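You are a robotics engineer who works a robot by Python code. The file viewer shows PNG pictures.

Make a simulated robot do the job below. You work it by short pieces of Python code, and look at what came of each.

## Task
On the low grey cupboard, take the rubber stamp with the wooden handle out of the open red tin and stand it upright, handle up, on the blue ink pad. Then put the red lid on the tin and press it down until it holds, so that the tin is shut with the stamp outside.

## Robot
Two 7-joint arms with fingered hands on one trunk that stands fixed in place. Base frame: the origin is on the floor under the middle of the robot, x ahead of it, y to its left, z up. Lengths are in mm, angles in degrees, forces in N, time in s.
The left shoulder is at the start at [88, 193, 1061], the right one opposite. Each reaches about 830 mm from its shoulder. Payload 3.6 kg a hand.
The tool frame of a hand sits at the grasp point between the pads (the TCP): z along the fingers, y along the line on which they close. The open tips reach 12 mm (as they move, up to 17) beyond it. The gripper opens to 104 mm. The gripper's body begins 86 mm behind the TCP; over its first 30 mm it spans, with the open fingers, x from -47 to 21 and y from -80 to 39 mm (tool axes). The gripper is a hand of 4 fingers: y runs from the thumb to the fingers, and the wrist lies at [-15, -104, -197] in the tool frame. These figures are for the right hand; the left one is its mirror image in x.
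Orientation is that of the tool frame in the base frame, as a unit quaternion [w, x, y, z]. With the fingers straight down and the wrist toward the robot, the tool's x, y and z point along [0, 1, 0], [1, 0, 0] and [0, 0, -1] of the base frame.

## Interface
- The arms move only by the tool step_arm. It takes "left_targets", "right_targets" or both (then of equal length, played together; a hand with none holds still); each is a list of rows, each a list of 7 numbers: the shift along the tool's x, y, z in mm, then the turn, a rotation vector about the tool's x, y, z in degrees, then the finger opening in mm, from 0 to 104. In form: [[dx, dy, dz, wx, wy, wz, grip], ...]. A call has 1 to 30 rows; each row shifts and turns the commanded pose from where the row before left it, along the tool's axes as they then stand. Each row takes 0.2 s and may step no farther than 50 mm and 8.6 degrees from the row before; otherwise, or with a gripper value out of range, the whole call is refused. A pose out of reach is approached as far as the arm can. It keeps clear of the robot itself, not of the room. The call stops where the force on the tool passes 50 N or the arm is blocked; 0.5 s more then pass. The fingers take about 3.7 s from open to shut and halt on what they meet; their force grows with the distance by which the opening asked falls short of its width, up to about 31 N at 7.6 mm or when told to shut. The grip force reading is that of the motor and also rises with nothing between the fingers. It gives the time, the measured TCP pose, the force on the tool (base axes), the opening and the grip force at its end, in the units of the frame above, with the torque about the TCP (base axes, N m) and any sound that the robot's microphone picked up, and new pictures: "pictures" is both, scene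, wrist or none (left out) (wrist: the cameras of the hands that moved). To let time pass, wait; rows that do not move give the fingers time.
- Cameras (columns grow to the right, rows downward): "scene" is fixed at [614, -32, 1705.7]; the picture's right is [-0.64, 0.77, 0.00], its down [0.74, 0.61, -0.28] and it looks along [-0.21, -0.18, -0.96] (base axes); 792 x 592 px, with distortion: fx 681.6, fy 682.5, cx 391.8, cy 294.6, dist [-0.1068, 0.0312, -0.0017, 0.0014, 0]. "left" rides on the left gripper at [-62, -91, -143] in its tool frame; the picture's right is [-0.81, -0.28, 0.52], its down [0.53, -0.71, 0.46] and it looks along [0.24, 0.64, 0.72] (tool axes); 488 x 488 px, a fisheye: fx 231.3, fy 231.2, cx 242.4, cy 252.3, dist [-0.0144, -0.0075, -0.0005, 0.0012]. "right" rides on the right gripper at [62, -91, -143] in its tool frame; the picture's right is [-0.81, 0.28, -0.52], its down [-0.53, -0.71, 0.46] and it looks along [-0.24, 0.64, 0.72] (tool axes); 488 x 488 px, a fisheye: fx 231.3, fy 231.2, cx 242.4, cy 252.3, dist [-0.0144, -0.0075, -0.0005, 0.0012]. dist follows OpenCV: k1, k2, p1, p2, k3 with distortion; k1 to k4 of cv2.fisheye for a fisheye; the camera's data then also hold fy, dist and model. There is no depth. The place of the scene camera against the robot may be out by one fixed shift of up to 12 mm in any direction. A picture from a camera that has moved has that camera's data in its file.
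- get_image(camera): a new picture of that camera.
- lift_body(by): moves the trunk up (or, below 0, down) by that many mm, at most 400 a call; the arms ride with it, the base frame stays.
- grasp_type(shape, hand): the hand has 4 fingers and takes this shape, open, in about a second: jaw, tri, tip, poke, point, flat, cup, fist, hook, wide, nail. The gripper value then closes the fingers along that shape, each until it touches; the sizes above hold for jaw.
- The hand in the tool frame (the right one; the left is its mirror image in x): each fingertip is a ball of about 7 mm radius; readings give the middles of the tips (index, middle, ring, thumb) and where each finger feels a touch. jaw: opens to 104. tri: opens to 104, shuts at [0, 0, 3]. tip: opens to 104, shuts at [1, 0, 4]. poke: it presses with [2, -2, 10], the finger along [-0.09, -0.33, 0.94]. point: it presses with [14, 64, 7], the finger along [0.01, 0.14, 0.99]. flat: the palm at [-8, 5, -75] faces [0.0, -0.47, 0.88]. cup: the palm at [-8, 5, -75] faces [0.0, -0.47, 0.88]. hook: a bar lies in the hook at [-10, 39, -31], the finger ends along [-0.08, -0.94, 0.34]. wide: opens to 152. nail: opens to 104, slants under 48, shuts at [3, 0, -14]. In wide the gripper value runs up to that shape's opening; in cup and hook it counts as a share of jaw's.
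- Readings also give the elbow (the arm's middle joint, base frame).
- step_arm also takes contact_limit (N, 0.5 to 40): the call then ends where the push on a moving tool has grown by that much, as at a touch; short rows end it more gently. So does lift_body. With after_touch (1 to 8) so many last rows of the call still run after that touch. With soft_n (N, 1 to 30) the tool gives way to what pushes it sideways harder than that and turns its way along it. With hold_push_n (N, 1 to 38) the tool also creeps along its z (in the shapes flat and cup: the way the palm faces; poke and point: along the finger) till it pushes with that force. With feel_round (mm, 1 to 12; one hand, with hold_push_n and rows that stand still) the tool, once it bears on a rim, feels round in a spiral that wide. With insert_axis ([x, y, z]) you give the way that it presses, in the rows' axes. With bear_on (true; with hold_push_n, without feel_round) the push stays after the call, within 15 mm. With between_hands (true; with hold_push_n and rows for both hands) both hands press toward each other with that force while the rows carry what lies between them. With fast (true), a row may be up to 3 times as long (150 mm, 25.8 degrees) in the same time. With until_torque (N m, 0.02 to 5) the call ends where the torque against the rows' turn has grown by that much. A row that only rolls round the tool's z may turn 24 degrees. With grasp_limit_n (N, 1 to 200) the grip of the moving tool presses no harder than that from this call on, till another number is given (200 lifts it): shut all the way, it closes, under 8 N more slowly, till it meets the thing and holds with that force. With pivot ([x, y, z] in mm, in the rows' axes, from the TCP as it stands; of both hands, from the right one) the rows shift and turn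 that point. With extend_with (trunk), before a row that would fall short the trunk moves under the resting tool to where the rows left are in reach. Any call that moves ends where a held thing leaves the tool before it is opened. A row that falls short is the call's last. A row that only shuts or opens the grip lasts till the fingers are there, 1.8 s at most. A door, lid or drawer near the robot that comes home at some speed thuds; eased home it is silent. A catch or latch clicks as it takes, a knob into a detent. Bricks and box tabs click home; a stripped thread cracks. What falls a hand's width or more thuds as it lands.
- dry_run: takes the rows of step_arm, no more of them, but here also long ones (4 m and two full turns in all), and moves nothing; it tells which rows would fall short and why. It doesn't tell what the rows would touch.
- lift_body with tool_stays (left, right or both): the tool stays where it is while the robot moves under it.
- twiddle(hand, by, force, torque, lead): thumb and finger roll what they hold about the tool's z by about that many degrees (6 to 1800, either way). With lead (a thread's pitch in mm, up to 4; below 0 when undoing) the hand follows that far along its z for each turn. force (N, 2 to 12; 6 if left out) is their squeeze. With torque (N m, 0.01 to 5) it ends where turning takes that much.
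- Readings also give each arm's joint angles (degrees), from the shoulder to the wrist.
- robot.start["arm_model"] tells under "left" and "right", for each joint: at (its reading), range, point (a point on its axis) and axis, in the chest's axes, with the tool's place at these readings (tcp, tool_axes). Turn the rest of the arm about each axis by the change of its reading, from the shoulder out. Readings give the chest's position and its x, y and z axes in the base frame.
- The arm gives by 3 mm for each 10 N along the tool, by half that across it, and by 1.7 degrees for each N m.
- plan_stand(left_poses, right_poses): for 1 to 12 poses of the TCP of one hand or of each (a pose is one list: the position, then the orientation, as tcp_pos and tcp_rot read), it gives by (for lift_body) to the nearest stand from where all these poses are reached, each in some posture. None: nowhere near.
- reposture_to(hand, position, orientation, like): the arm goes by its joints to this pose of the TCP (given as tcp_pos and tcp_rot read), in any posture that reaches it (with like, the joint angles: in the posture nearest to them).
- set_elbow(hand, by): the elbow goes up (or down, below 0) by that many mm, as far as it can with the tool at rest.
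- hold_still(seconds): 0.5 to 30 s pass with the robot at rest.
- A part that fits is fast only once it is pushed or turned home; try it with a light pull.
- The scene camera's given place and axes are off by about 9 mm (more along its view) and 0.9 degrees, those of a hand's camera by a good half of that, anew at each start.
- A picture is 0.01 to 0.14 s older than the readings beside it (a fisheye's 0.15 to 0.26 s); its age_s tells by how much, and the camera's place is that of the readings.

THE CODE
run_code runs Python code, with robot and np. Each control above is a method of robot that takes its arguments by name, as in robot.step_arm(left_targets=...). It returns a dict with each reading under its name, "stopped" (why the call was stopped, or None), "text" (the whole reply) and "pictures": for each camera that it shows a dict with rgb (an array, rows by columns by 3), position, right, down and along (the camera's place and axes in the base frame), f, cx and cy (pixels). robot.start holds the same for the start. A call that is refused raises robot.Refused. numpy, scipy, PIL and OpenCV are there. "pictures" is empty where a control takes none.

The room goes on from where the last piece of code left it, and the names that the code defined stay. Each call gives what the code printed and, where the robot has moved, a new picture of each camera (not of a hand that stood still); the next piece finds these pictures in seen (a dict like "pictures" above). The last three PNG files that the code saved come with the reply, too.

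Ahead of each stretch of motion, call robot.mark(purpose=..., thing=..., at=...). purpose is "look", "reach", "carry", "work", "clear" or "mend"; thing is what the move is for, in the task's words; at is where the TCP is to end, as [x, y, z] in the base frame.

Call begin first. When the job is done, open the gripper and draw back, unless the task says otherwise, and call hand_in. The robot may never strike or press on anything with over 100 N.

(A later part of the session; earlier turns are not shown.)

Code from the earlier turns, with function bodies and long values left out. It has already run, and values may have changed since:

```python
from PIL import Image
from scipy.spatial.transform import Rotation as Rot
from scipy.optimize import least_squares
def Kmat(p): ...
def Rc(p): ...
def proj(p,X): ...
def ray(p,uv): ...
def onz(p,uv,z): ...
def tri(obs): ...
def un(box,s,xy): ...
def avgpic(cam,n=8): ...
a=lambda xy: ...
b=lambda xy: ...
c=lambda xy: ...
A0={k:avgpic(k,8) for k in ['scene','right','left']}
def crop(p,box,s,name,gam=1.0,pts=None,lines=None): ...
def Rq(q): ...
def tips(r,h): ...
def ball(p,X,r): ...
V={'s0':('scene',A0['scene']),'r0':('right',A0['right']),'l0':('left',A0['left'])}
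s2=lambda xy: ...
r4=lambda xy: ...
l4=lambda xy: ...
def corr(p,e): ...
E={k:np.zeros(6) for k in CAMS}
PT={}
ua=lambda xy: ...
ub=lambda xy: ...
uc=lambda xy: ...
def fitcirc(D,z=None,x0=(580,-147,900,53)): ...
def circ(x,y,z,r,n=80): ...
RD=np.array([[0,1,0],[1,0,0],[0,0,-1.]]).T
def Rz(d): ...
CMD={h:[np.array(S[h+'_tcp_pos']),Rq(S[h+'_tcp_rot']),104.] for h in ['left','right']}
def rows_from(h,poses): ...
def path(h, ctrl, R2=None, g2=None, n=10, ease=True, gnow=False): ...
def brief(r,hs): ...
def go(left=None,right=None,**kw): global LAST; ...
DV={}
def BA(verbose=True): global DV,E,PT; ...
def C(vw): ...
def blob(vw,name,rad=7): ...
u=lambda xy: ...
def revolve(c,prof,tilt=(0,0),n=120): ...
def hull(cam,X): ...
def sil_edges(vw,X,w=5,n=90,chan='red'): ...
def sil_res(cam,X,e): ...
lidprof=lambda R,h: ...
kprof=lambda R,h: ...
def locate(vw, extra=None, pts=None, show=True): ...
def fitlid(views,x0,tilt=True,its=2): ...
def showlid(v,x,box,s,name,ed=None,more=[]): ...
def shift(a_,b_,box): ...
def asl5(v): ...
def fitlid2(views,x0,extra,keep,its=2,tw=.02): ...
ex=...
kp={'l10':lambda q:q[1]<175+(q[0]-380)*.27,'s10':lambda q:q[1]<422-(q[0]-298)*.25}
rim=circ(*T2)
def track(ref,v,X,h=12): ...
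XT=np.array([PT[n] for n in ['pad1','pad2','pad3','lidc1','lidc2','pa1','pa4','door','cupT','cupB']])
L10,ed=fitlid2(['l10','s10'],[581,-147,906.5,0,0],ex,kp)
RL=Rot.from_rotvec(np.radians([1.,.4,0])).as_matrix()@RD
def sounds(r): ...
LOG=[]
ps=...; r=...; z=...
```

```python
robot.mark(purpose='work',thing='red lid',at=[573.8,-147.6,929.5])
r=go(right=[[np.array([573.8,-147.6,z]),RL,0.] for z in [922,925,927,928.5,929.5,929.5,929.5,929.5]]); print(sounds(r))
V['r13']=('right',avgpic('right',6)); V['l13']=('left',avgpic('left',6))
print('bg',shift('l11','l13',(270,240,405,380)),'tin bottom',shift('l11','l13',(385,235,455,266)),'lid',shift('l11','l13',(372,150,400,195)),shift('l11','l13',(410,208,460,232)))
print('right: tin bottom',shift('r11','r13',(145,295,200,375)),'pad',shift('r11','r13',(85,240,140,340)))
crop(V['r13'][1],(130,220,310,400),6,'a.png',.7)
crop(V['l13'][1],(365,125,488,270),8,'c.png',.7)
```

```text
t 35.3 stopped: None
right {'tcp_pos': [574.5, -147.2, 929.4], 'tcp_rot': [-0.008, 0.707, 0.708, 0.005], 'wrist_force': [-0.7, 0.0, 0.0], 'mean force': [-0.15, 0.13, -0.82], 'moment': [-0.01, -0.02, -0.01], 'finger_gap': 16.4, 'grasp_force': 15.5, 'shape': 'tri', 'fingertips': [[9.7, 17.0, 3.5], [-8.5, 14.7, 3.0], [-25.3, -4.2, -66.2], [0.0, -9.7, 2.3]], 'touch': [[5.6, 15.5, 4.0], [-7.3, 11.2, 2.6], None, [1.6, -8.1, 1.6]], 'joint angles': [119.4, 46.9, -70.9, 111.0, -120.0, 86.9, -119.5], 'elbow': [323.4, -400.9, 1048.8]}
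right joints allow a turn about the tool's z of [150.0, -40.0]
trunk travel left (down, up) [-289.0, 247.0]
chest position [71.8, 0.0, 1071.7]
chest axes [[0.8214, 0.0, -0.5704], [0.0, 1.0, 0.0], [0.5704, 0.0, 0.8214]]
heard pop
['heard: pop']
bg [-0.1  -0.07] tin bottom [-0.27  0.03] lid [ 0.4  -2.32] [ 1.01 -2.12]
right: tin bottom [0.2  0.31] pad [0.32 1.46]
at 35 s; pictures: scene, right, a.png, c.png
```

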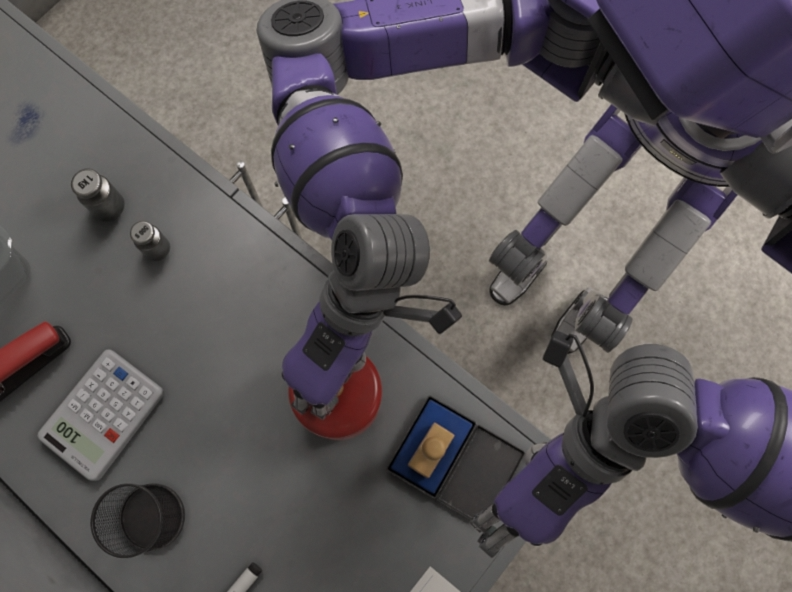

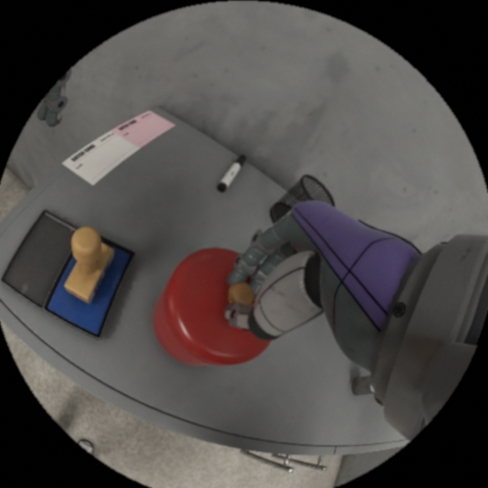

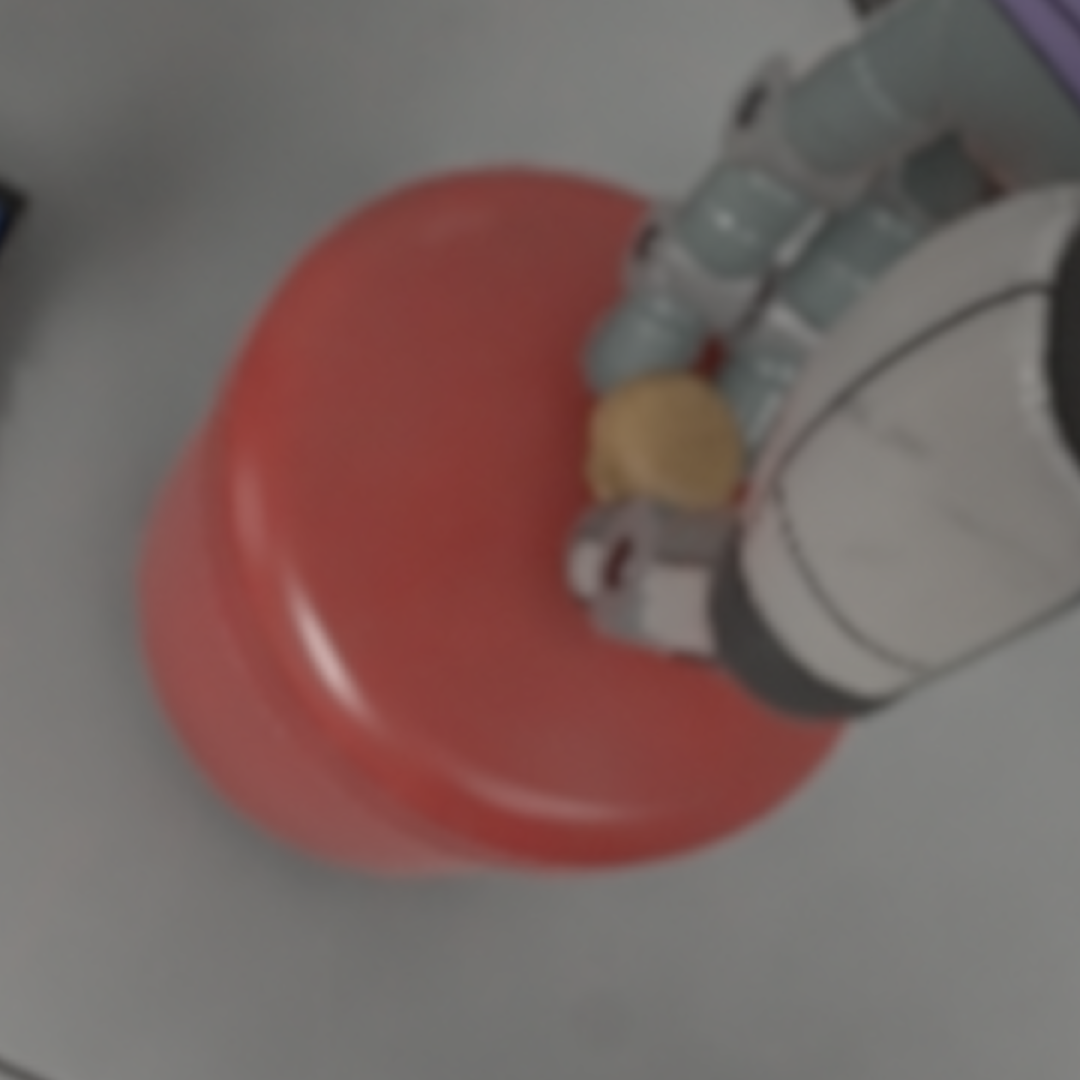

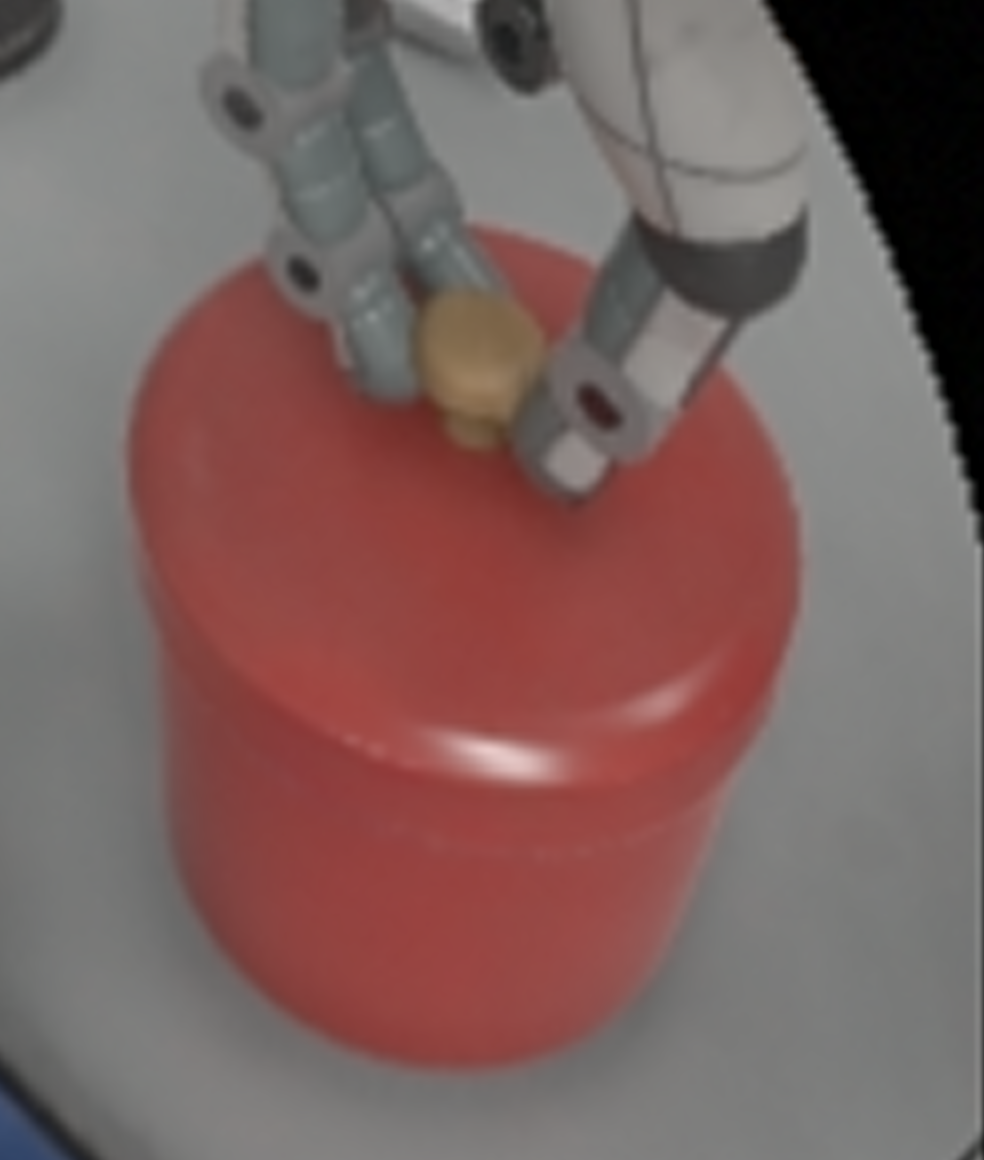

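```python
robot.mark(purpose='mend',thing='red lid',at=[573.8,-147.6,946])
r=go(right=path('right',[(573.8,-147.6,946)],n=3)); print(sounds(r))
V['l14']=('left',avgpic('left',3)); print('tin',shift('l11','l14',(385,235,455,266)),'bg',shift('l11','l14',(270,240,405,380)))
robot.mark(purpose='work',thing='red lid',at=[573.8,-147.6,922])
r=go(right=[[np.array([573.8,-147.6,z]),RL,0.] for z in [943,939,936,933,931,929,927]],contact_limit=5); print(sounds(r))
if not r['stopped']:
    r=go(right=[[np.array([573.8,-147.6,z]),RL,0.] for z in [925,923,921,919,917.5,916,916,916,916]]); print(sounds(r))
V['r15']=('right',avgpic('right',3)); V['l15']=('left',avgpic('left',6))
print('bg',shift('l12','l15',(270,240,405,380)),'tin bottom',shift('l12','l15',(385,235,455,266)),'lid',shift('l12','l15',(372,150,400,195)),shift('l12','l15',(410,208,460,232)))
crop(V['r15'][1],(130,220,310,400),6,'a.png',.7)
crop(V['l15'][1],(365,125,488,270),8,'c.png',.7)
```

```text
t 36.3 stopped: None
right {'tcp_pos': [574.2, -145.8, 945.5], 'tcp_rot': [-0.008, 0.707, 0.708, 0.005], 'wrist_force': [-0.6, 0.1, -1.1], 'moment': [0.01, -0.01, 0.01], 'finger_gap': 16.4, 'grasp_force': 15.1, 'shape': 'tri', 'fingertips': [[9.7, 17.0, 3.5], [-8.5, 14.7, 3.0], [-25.3, -4.2, -66.2], [0.0, -9.7, 2.3]], 'touch': [[5.7, 16.0, 4.4], [-8.3, 12.0, 1.7], None, [1.8, -6.9, 2.3]], 'joint angles': [121.1, 46.2, -70.0, 110.0, -118.4, 88.4, -120.3], 'elbow': [322.6, -403.3, 1055.9]}
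right joints allow a turn about the tool's z of [140.0, -40.0]
trunk travel left (down, up) [-289.0, 247.0]
chest position [71.9, 0.0, 1071.7]
chest axes [[0.8214, 0.0, -0.5704], [0.0, 1.0, 0.0], [0.5704, 0.0, 0.8214]]
[]
tin [-0.37  0.03] bg [-0.13 -0.12]
t 38.0 stopped: None
right {'tcp_pos': [573.7, -147.1, 925.5], 'tcp_rot': [-0.008, 0.707, 0.708, 0.006], 'wrist_force': [0.1, -0.1, -1.1], 'moment': [-0.04, 0.02, -0.03], 'finger_gap': 16.1, 'grasp_force': 15.2, 'shape': 'tri', 'fingertips': [[9.7, 17.0, 3.5], [-8.5, 14.7, 3.0], [-25.3, -4.2, -66.2], [0.0, -9.7, 2.3]], 'touch': [[5.2, 15.4, 3.6], [-7.9, 11.8, 2.0], None, [2.1, -6.8, 3.5]], 'joint angles': [119.0, 46.8, -70.9, 110.9, -120.4, 86.7, -119.5], 'elbow': [320.5, -399.7, 1048.0]}
right joints allow a turn about the tool's z of [150.0, -40.0]
trunk travel left (down, up) [-289.0, 247.0]
chest position [71.8, 0.0, 1071.7]
chest axes [[0.8214, 0.0, -0.5704], [0.0, 1.0, 0.0], [0.5704, 0.0, 0.8214]]
[]
t 39.9 stopped: None
right {'tcp_pos': [574.9, -147.0, 924.7], 'tcp_rot': [-0.007, 0.707, 0.707, 0.009], 'wrist_force': [-1.7, -1.5, 14.5], 'mean force': [-1.21, -1.35, 14.28], 'moment': [0.06, 0.19, 0.02], 'finger_gap': 16.0, 'grasp_force': 15.0, 'shape': 'tri', 'fingertips': [[9.7, 17.0, 3.5], [-8.5, 14.7, 3.0], [-25.3, -4.2, -66.2], [0.0, -9.7, 2.3]], 'touch': [[6.3, 15.4, 3.4], [-8.5, 12.0, 3.0], None, [2.6, -9.3, 6.5]], 'joint angles': [118.5, 47.0, -70.9, 111.1, -120.9, 86.1, -119.3], 'elbow': [322.5, -403.2, 1044.3]}
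right joints allow a turn about the tool's z of [150.0, -40.0]
trunk travel left (down, up) [-289.0, 247.0]
chest position [70.2, -1.1, 1071.1]
chest axes [[0.822, -0.0001, -0.5695], [0.0, 1.0, -0.0001], [0.5695, 0.0001, 0.822]]
heard snap
['heard: snap']
bg [-0.18 -0.42] tin bottom [-0.3  -0.28] lid [-0.15  0.26] [-0.47  0.28]
at 40 s; pictures: scene, right, a.png, c.png
```

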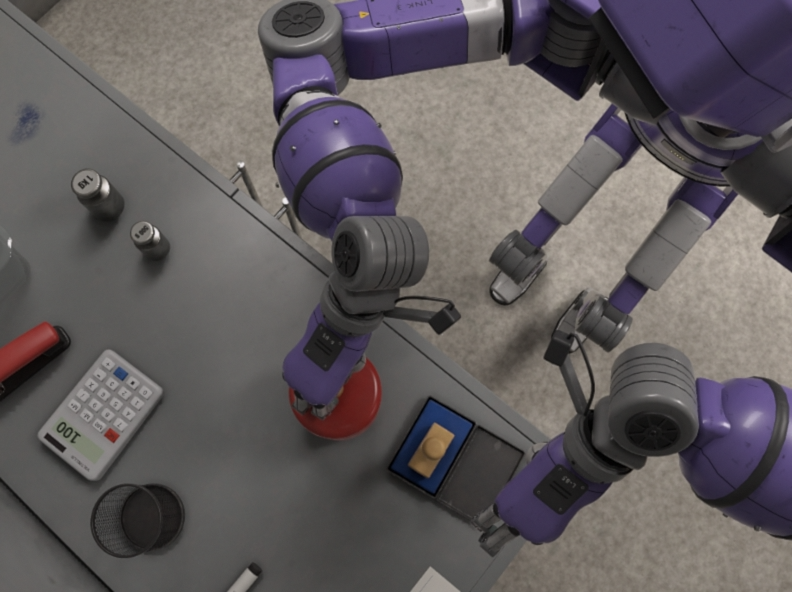

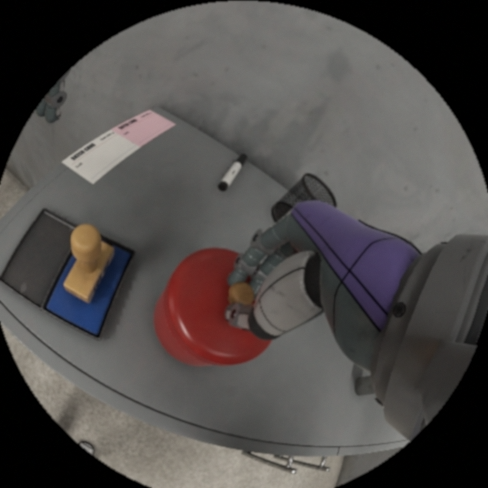

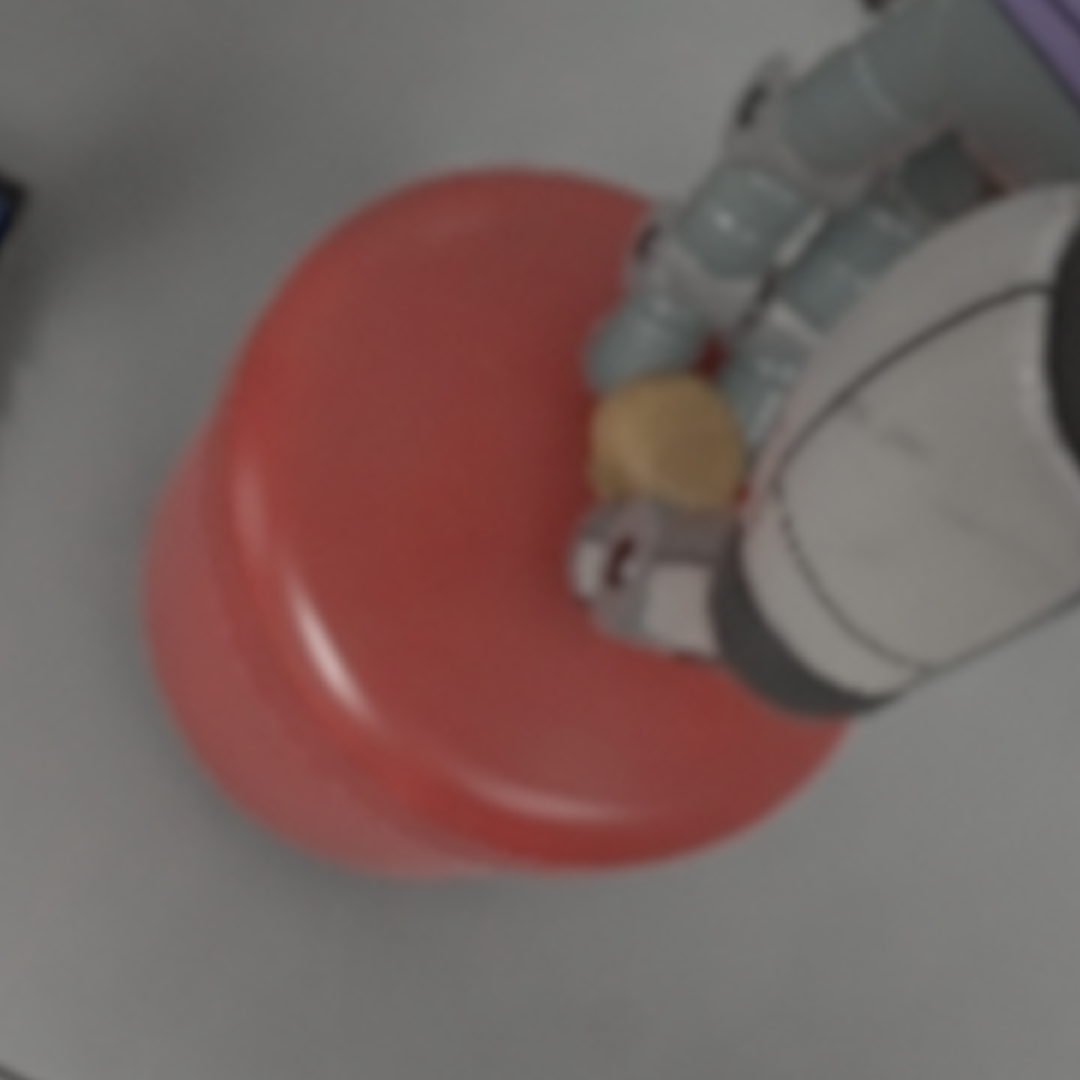

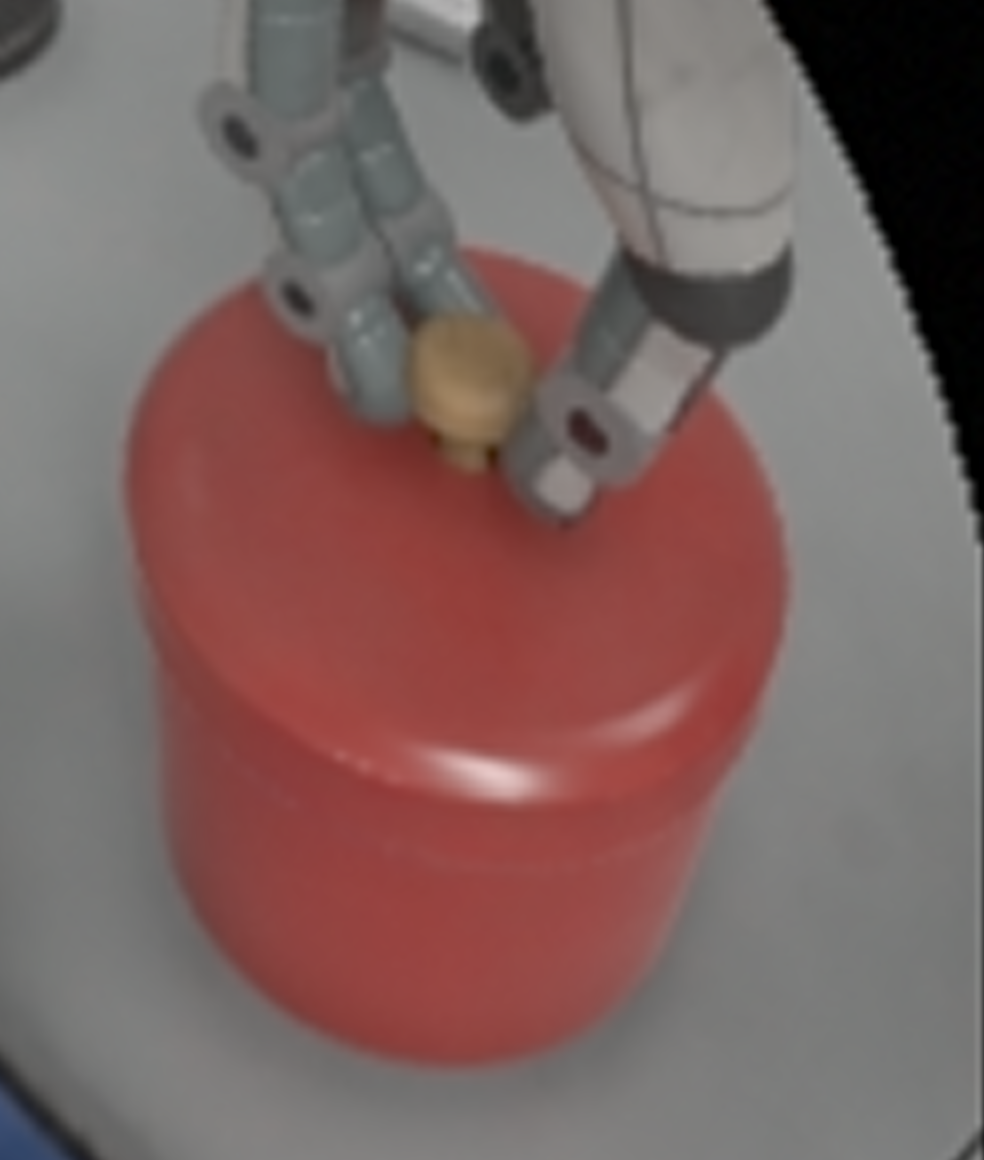

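```python
robot.mark(purpose='clear',thing='red lid',at=[520,-260,1030])
r=go(right=[[np.array([573.8,-147.6,z]),RL,0.] for z in [919,921.5,923]]); print(sounds(r))
if not sounds(r):
    r=go(right=[[CMD['right'][0],RL,48.]]); print(sounds(r))
V['r16']=('right',avgpic('right',3)); V['l16']=('left',avgpic('left',6))
print('bg',shift('l12','l16',(270,240,405,380)),'tin bottom',shift('l12','l16',(385,235,455,266)),'lid',shift('l12','l16',(410,208,460,232)))
crop(V['r16'][1],(130,220,310,400),6,'a.png',.7)
crop(V['l16'][1],(365,125,488,270),8,'c.png',.7)
```

```text
t 40.7 stopped: None
right {'tcp_pos': [575.0, -147.1, 924.9], 'tcp_rot': [-0.009, 0.707, 0.707, 0.006], 'wrist_force': [-0.4, -0.3, 2.9], 'moment': [0.02, 0.03, -0.01], 'finger_gap': 16.1, 'grasp_force': 15.1, 'shape': 'tri', 'fingertips': [[9.7, 17.0, 3.5], [-8.5, 14.7, 3.0], [-25.3, -4.2, -66.2], [0.0, -9.7, 2.3]], 'touch': [[6.0, 14.8, 3.4], [-8.0, 11.3, 2.1], None, [2.0, -8.2, 4.5]], 'joint angles': [118.6, 46.9, -70.9, 111.0, -120.6, 86.4, -119.4], 'elbow': [322.5, -403.2, 1044.3]}
right joints allow a turn about the tool's z of [150.0, -40.0]
trunk travel left (down, up) [-289.0, 247.0]
chest position [71.6, -0.5, 1072.1]
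chest axes [[0.8215, 0.0, -0.5703], [0.0, 1.0, 0.0], [0.5703, 0.0, 0.8215]]
[]
t 43.2 stopped: None
right {'tcp_pos': [574.7, -146.6, 924.6], 'tcp_rot': [-0.005, 0.707, 0.707, 0.007], 'wrist_force': [1.3, 0.5, 3.8], 'mean force': [0.13, -0.25, 3.37], 'moment': [-0.03, -0.16, 0.01], 'finger_gap': 49.2, 'grasp_force': 0.0, 'shape': 'tri', 'fingertips': [[9.0, 30.5, 3.9], [-9.3, 33.6, 3.4], [-24.7, -6.5, -55.1], [-0.1, -32.1, 3.0]], 'touch': [None, [-12.6, 32.9, 11.4], None, None], 'joint angles': [118.7, 47.0, -70.9, 111.2, -121.1, 86.4, -119.3], 'elbow': [322.5, -403.2, 1044.3]}
right joints allow a turn about the tool's z of [150.0, -40.0]
trunk travel left (down, up) [-289.0, 247.0]
chest position [71.7, -0.4, 1072.1]
chest axes [[0.8215, 0.0, -0.5703], [0.0, 1.0, -0.0001], [0.5703, 0.0, 0.8215]]
[]
Traceback (most recent call last):
  File "code31", line 6, in <module>
    print('bg',shift('l12','l16',(270,240,405,380)),'tin bottom',shift('l12','l16',(385,235,455,266)),'lid',shift('l12','l16',(410,208,460,232)))
                                                                                                            ~~~~~^^^^^^^^^^^^^^^^^^^^^^^^^^^^^^^
  File "code25", line 3, in shift
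    return cv2.findTransformECC(A,B,np.eye(2,3,dtype=np.float32),cv2.MOTION_TRANSLATION)[1][:,2]
           ~~~~~~~~~~~~~~~~~~~~^^^^^^^^^^^^^^^^^^^^^^^^^^^^^^^^^^^^^^^^^^^^^^^^^^^^^^^^^
cv2.error: OpenCV(4.12.0) /io/opencv/modules/video/src/ecc.cpp:589: error: (-7:Iterations do not converge) The algorithm stopped before its convergence. The correlation is going to be minimized. Images may be uncorrelated or non-overlapped in function 'findTransformECC'
at 43 s; pictures: scene, right
```

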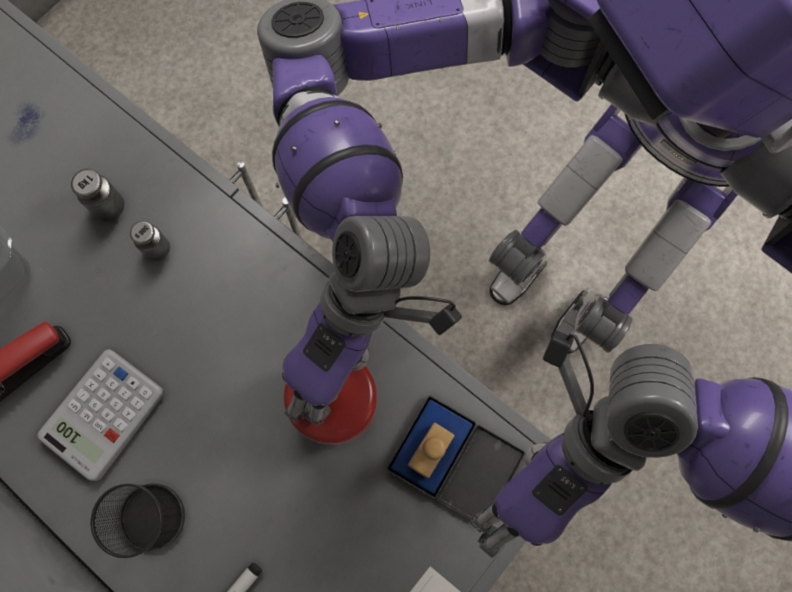

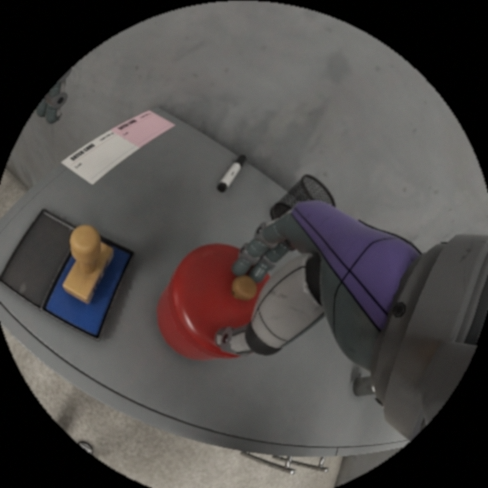

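```python
track('l10','l16',XT,16); V['s16']=('scene',avgpic('scene',6))
kp2={'l16':lambda q:q[1]<190+(q[0]-375)*.27,'s16':lambda q:True,'l12':lambda q:q[1]<190+(q[0]-375)*.27,'s12':lambda q:True}
L12,_=fitlid2(['l12','s12'],[581,-147,886,0,0],{},kp2,tw=1)
L16,ed=fitlid2(['l16','s16'],[588,-149,886,0,0],{},kp2,its=3,tw=1)
print(tips(r,'right'))
crop(V['r16'][1],(190,230,300,370),8,'a.png',.7)
showlid('s16',L16,(270,330,400,455),8,'b.png',ed)
crop(V['l16'][1],(355,125,488,270),8,'c.png',.7)
```

```text
l16 [-0.15  0.19 -0.51  0.01  0.01 -0.01] 0.5329479531658446
lid [ 580.66 -146.32  882.14    0.29   -1.41] rms 0.4506353724043244 {'l12': 33, 's12': 42}
lid [ 588.31 -147.15  882.25    1.18   -0.36] rms 0.4798526224763871 {'l16': 34, 's16': 43}
[[ 605.21 -137.54  920.94]
 [ 608.31 -155.84  921.14]
 [ 568.04 -172.23  979.25]
 [ 542.61 -146.65  921.51]]
at 43 s; pictures: a.png, b.png, c.png
```

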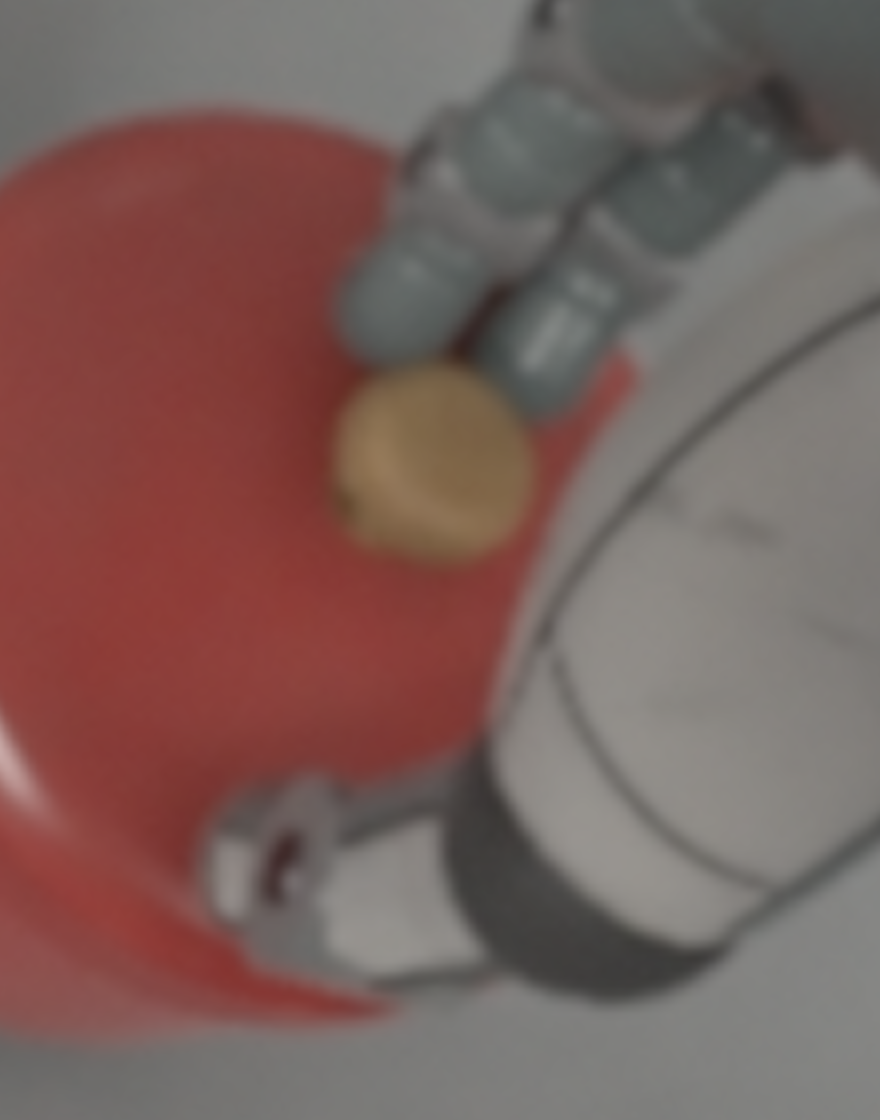

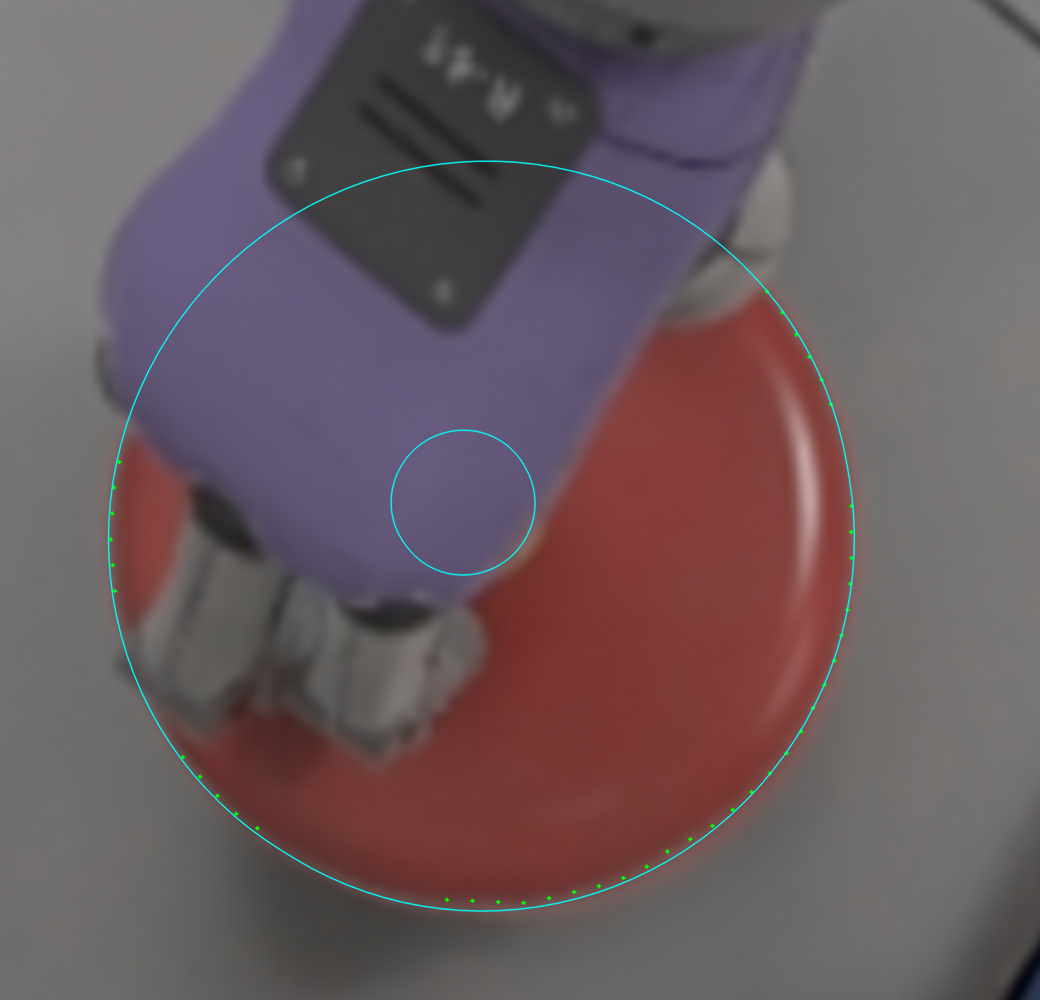

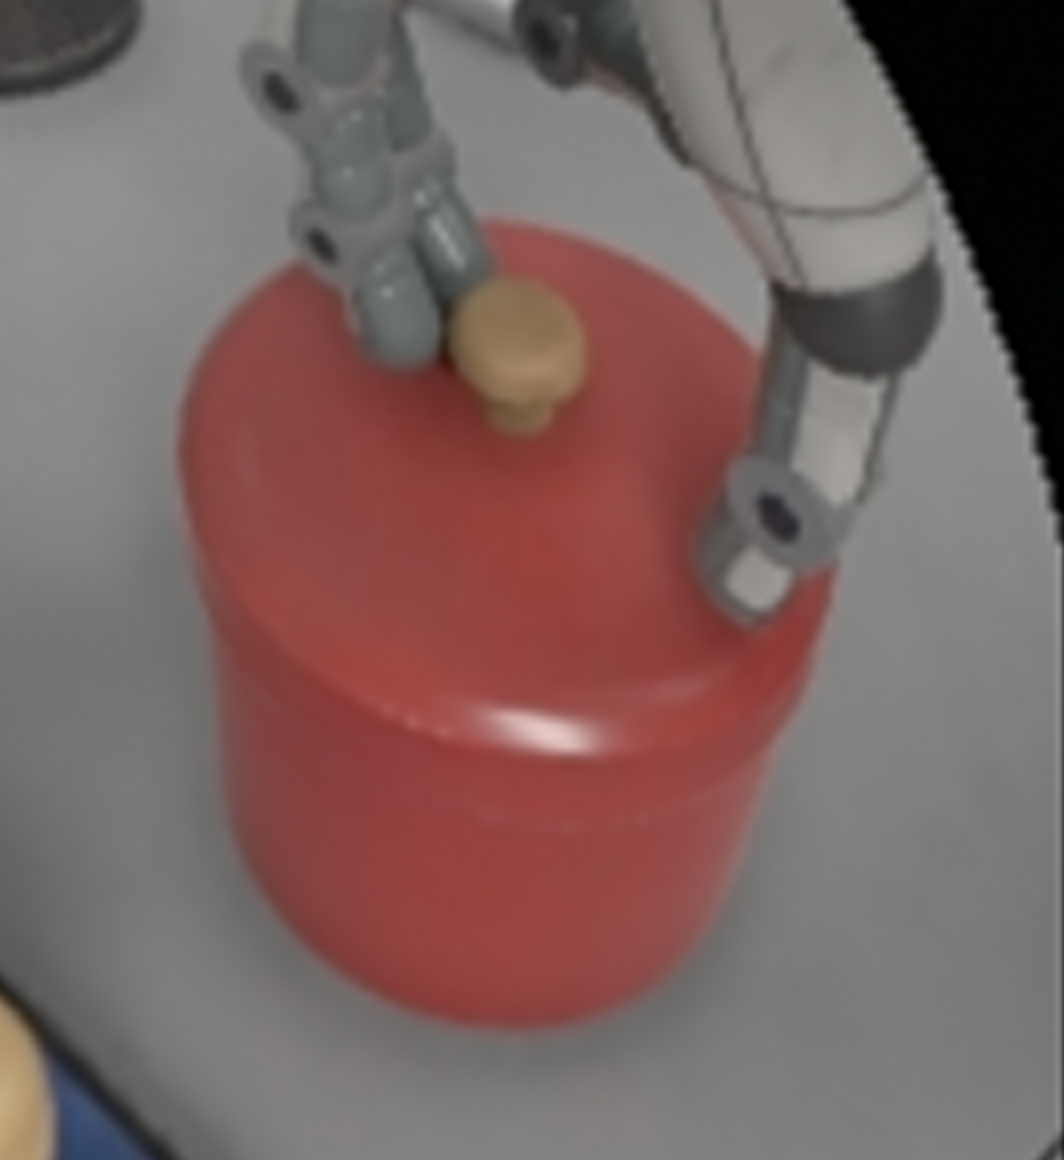

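```python
robot.mark(purpose='clear',thing='red lid',at=[510,-265,1040])
save=list(CMD['right'])
ps=[[np.array([574,-147.6,927.]),RL,48.],[np.array([576,-147.6,933.]),RL,52.]]
CMD['right']=list(ps[-1]); ps+=path('right',[(580,-147.6,1015),(510,-265,1040)],RD,104,n=10); CMD['right']=save
r=go(right=ps); print(sounds(r))
V['r17']=('right',avgpic('right',6)); V['l17']=('left',avgpic('left',6)); V['s17']=('scene',avgpic('scene',6))
track('l10','l17',XT,16)
kp2.update({'l17':kp2['l16'],'s17':lambda q:True})
L17,ed=fitlid2(['l17','s17'],L16,{},kp2,its=2,tw=1)
crop(V['r17'][1],(20,130,220,310),5,'a.png',.7)
crop(V['l17'][1],(290,130,488,345),5,'c.png',.7)
d=np.abs(V['s17'][1]['f32']*A0['scene']['f32'][200:500,:150].mean()/V['s17'][1]['f32'][200:500,:150].mean()-A0['scene']['f32']); Image.fromarray((d*3).clip(0,255).astype(np.uint8)).save('b.png')
```

```text
t 46.1 stopped: None
right {'tcp_pos': [509.7, -263.7, 1039.1], 'tcp_rot': [0.0, 0.707, 0.707, 0.002], 'wrist_force': [0.5, -0.6, -0.5], 'moment': [0.01, -0.04, 0.01], 'finger_gap': 99.0, 'grasp_force': 0.1, 'shape': 'tri', 'fingertips': [[9.4, 58.6, 2.5], [-8.9, 59.1, 3.8], [-24.7, -6.5, -55.1], [0.0, -60.0, 2.0]], 'joint angles': [128.1, 64.9, -59.0, 114.9, -102.4, 95.4, -134.4], 'elbow': [242.3, -462.1, 1084.8]}
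right joints allow a turn about the tool's z of [100.0, -30.0]
trunk travel left (down, up) [-289.0, 247.0]
chest position [71.8, -0.5, 1072.1]
chest axes [[0.8214, 0.0, -0.5704], [0.0, 1.0, 0.0], [0.5704, 0.0, 0.8214]]
[]
l17 [-0.28 -0.24 -0.37 -0.03  0.05  0.01] 0.8358373239717931
lid [ 586.39 -146.84  881.3     0.23   -1.62] rms 0.34602025536451914 {'l17': 52, 's17': 77}
at 46 s; pictures: scene, right, a.png, c.png, b.png
```

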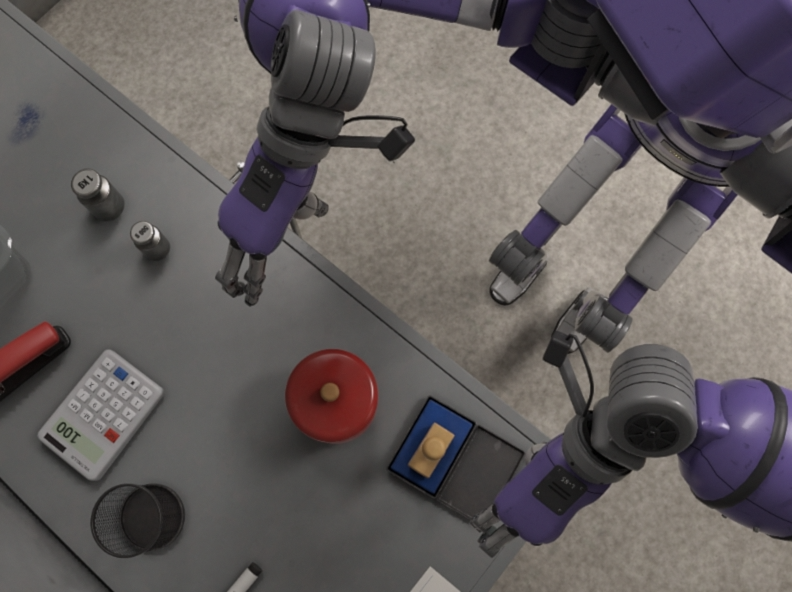

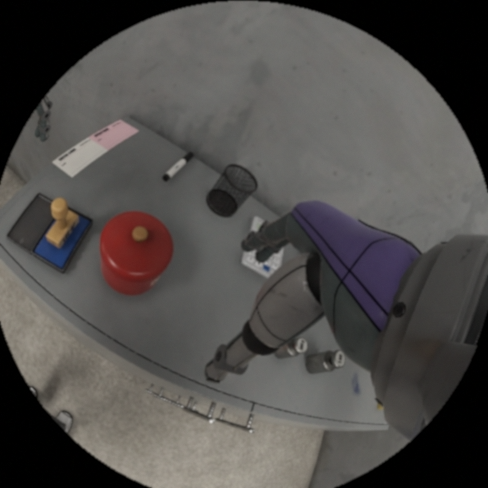

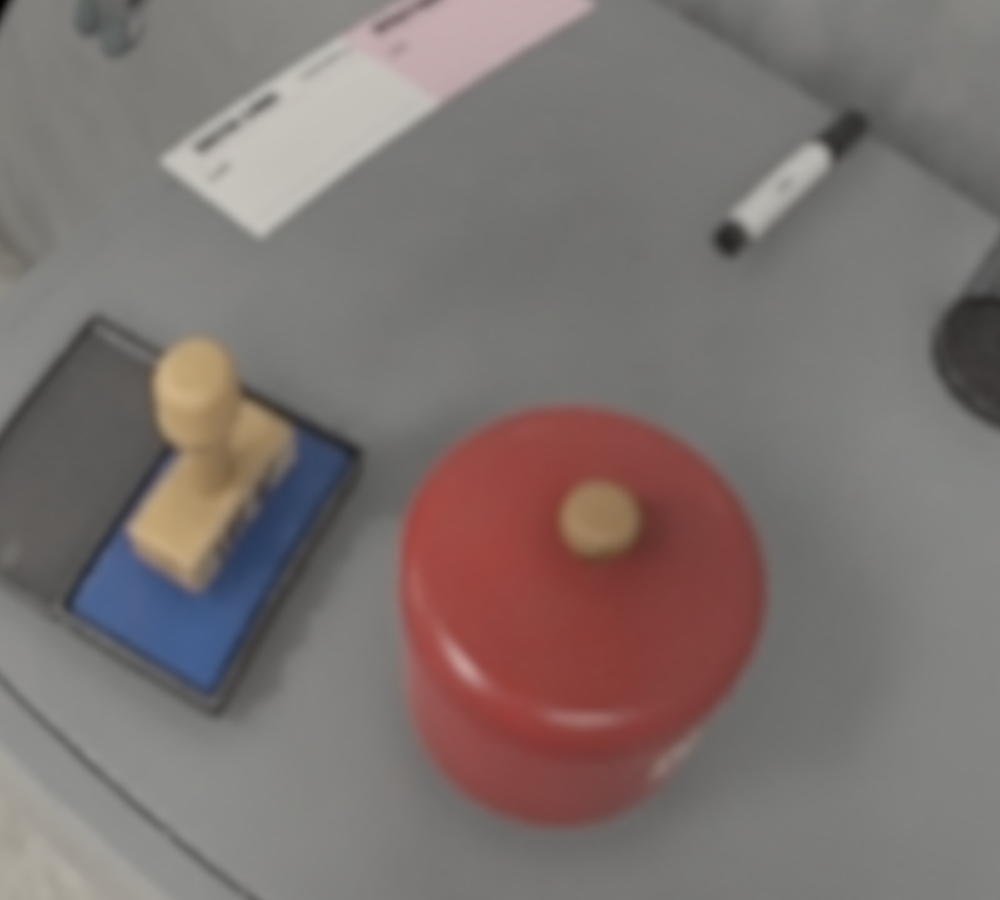

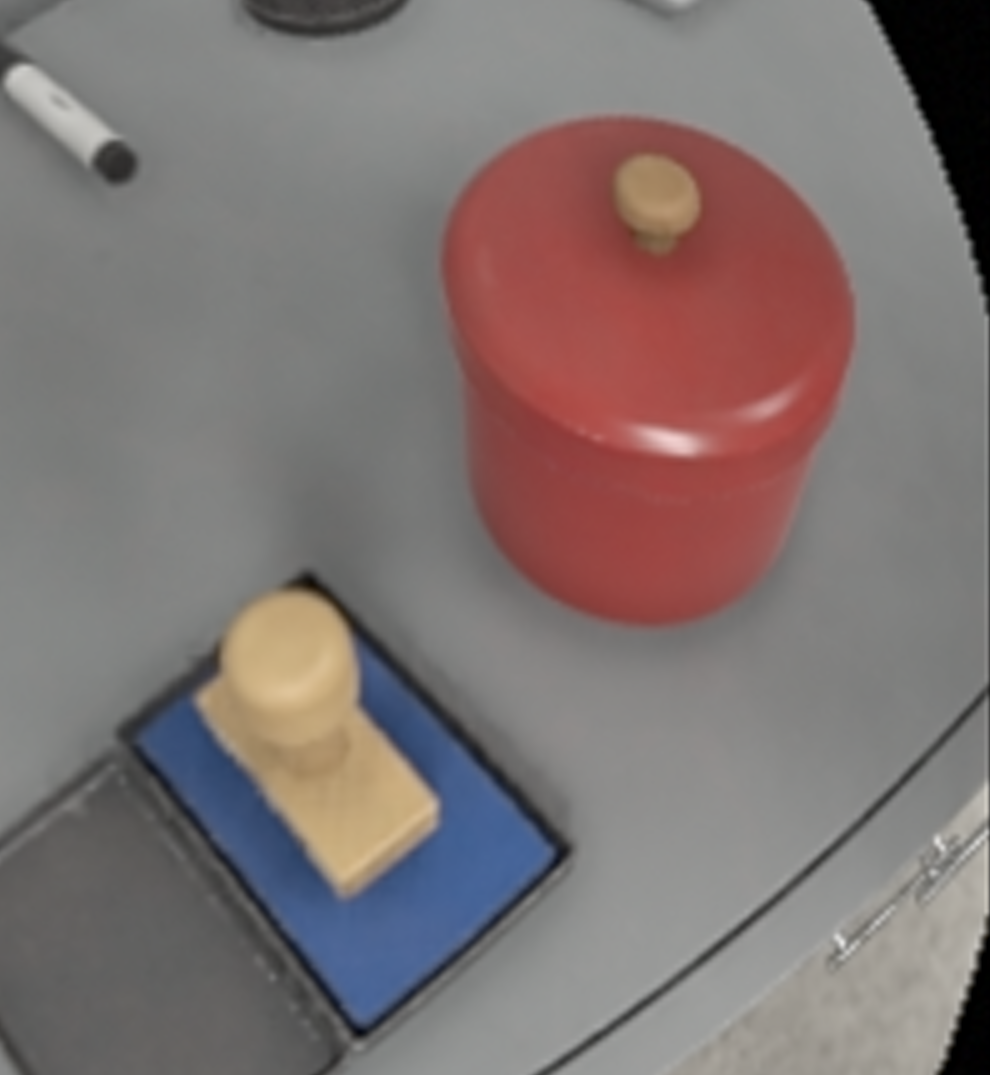

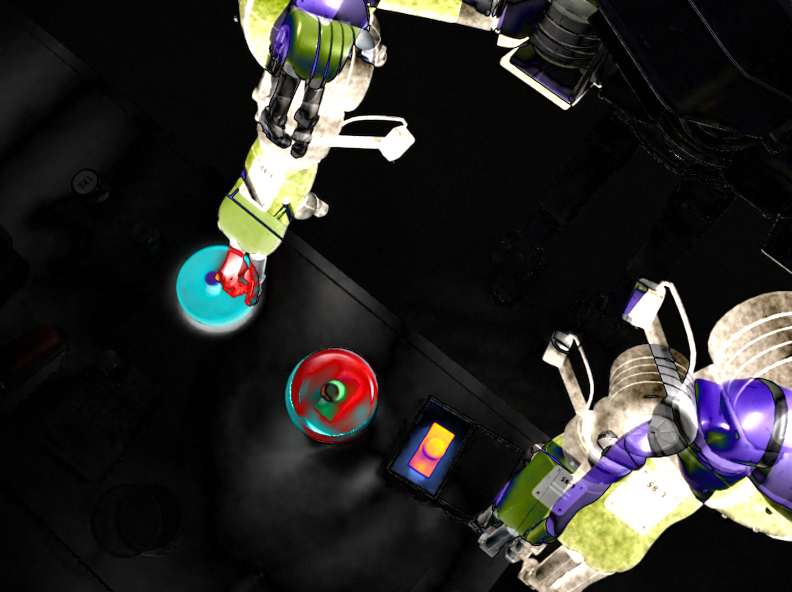

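Request:
hand_in()

```text
Handed in.
```

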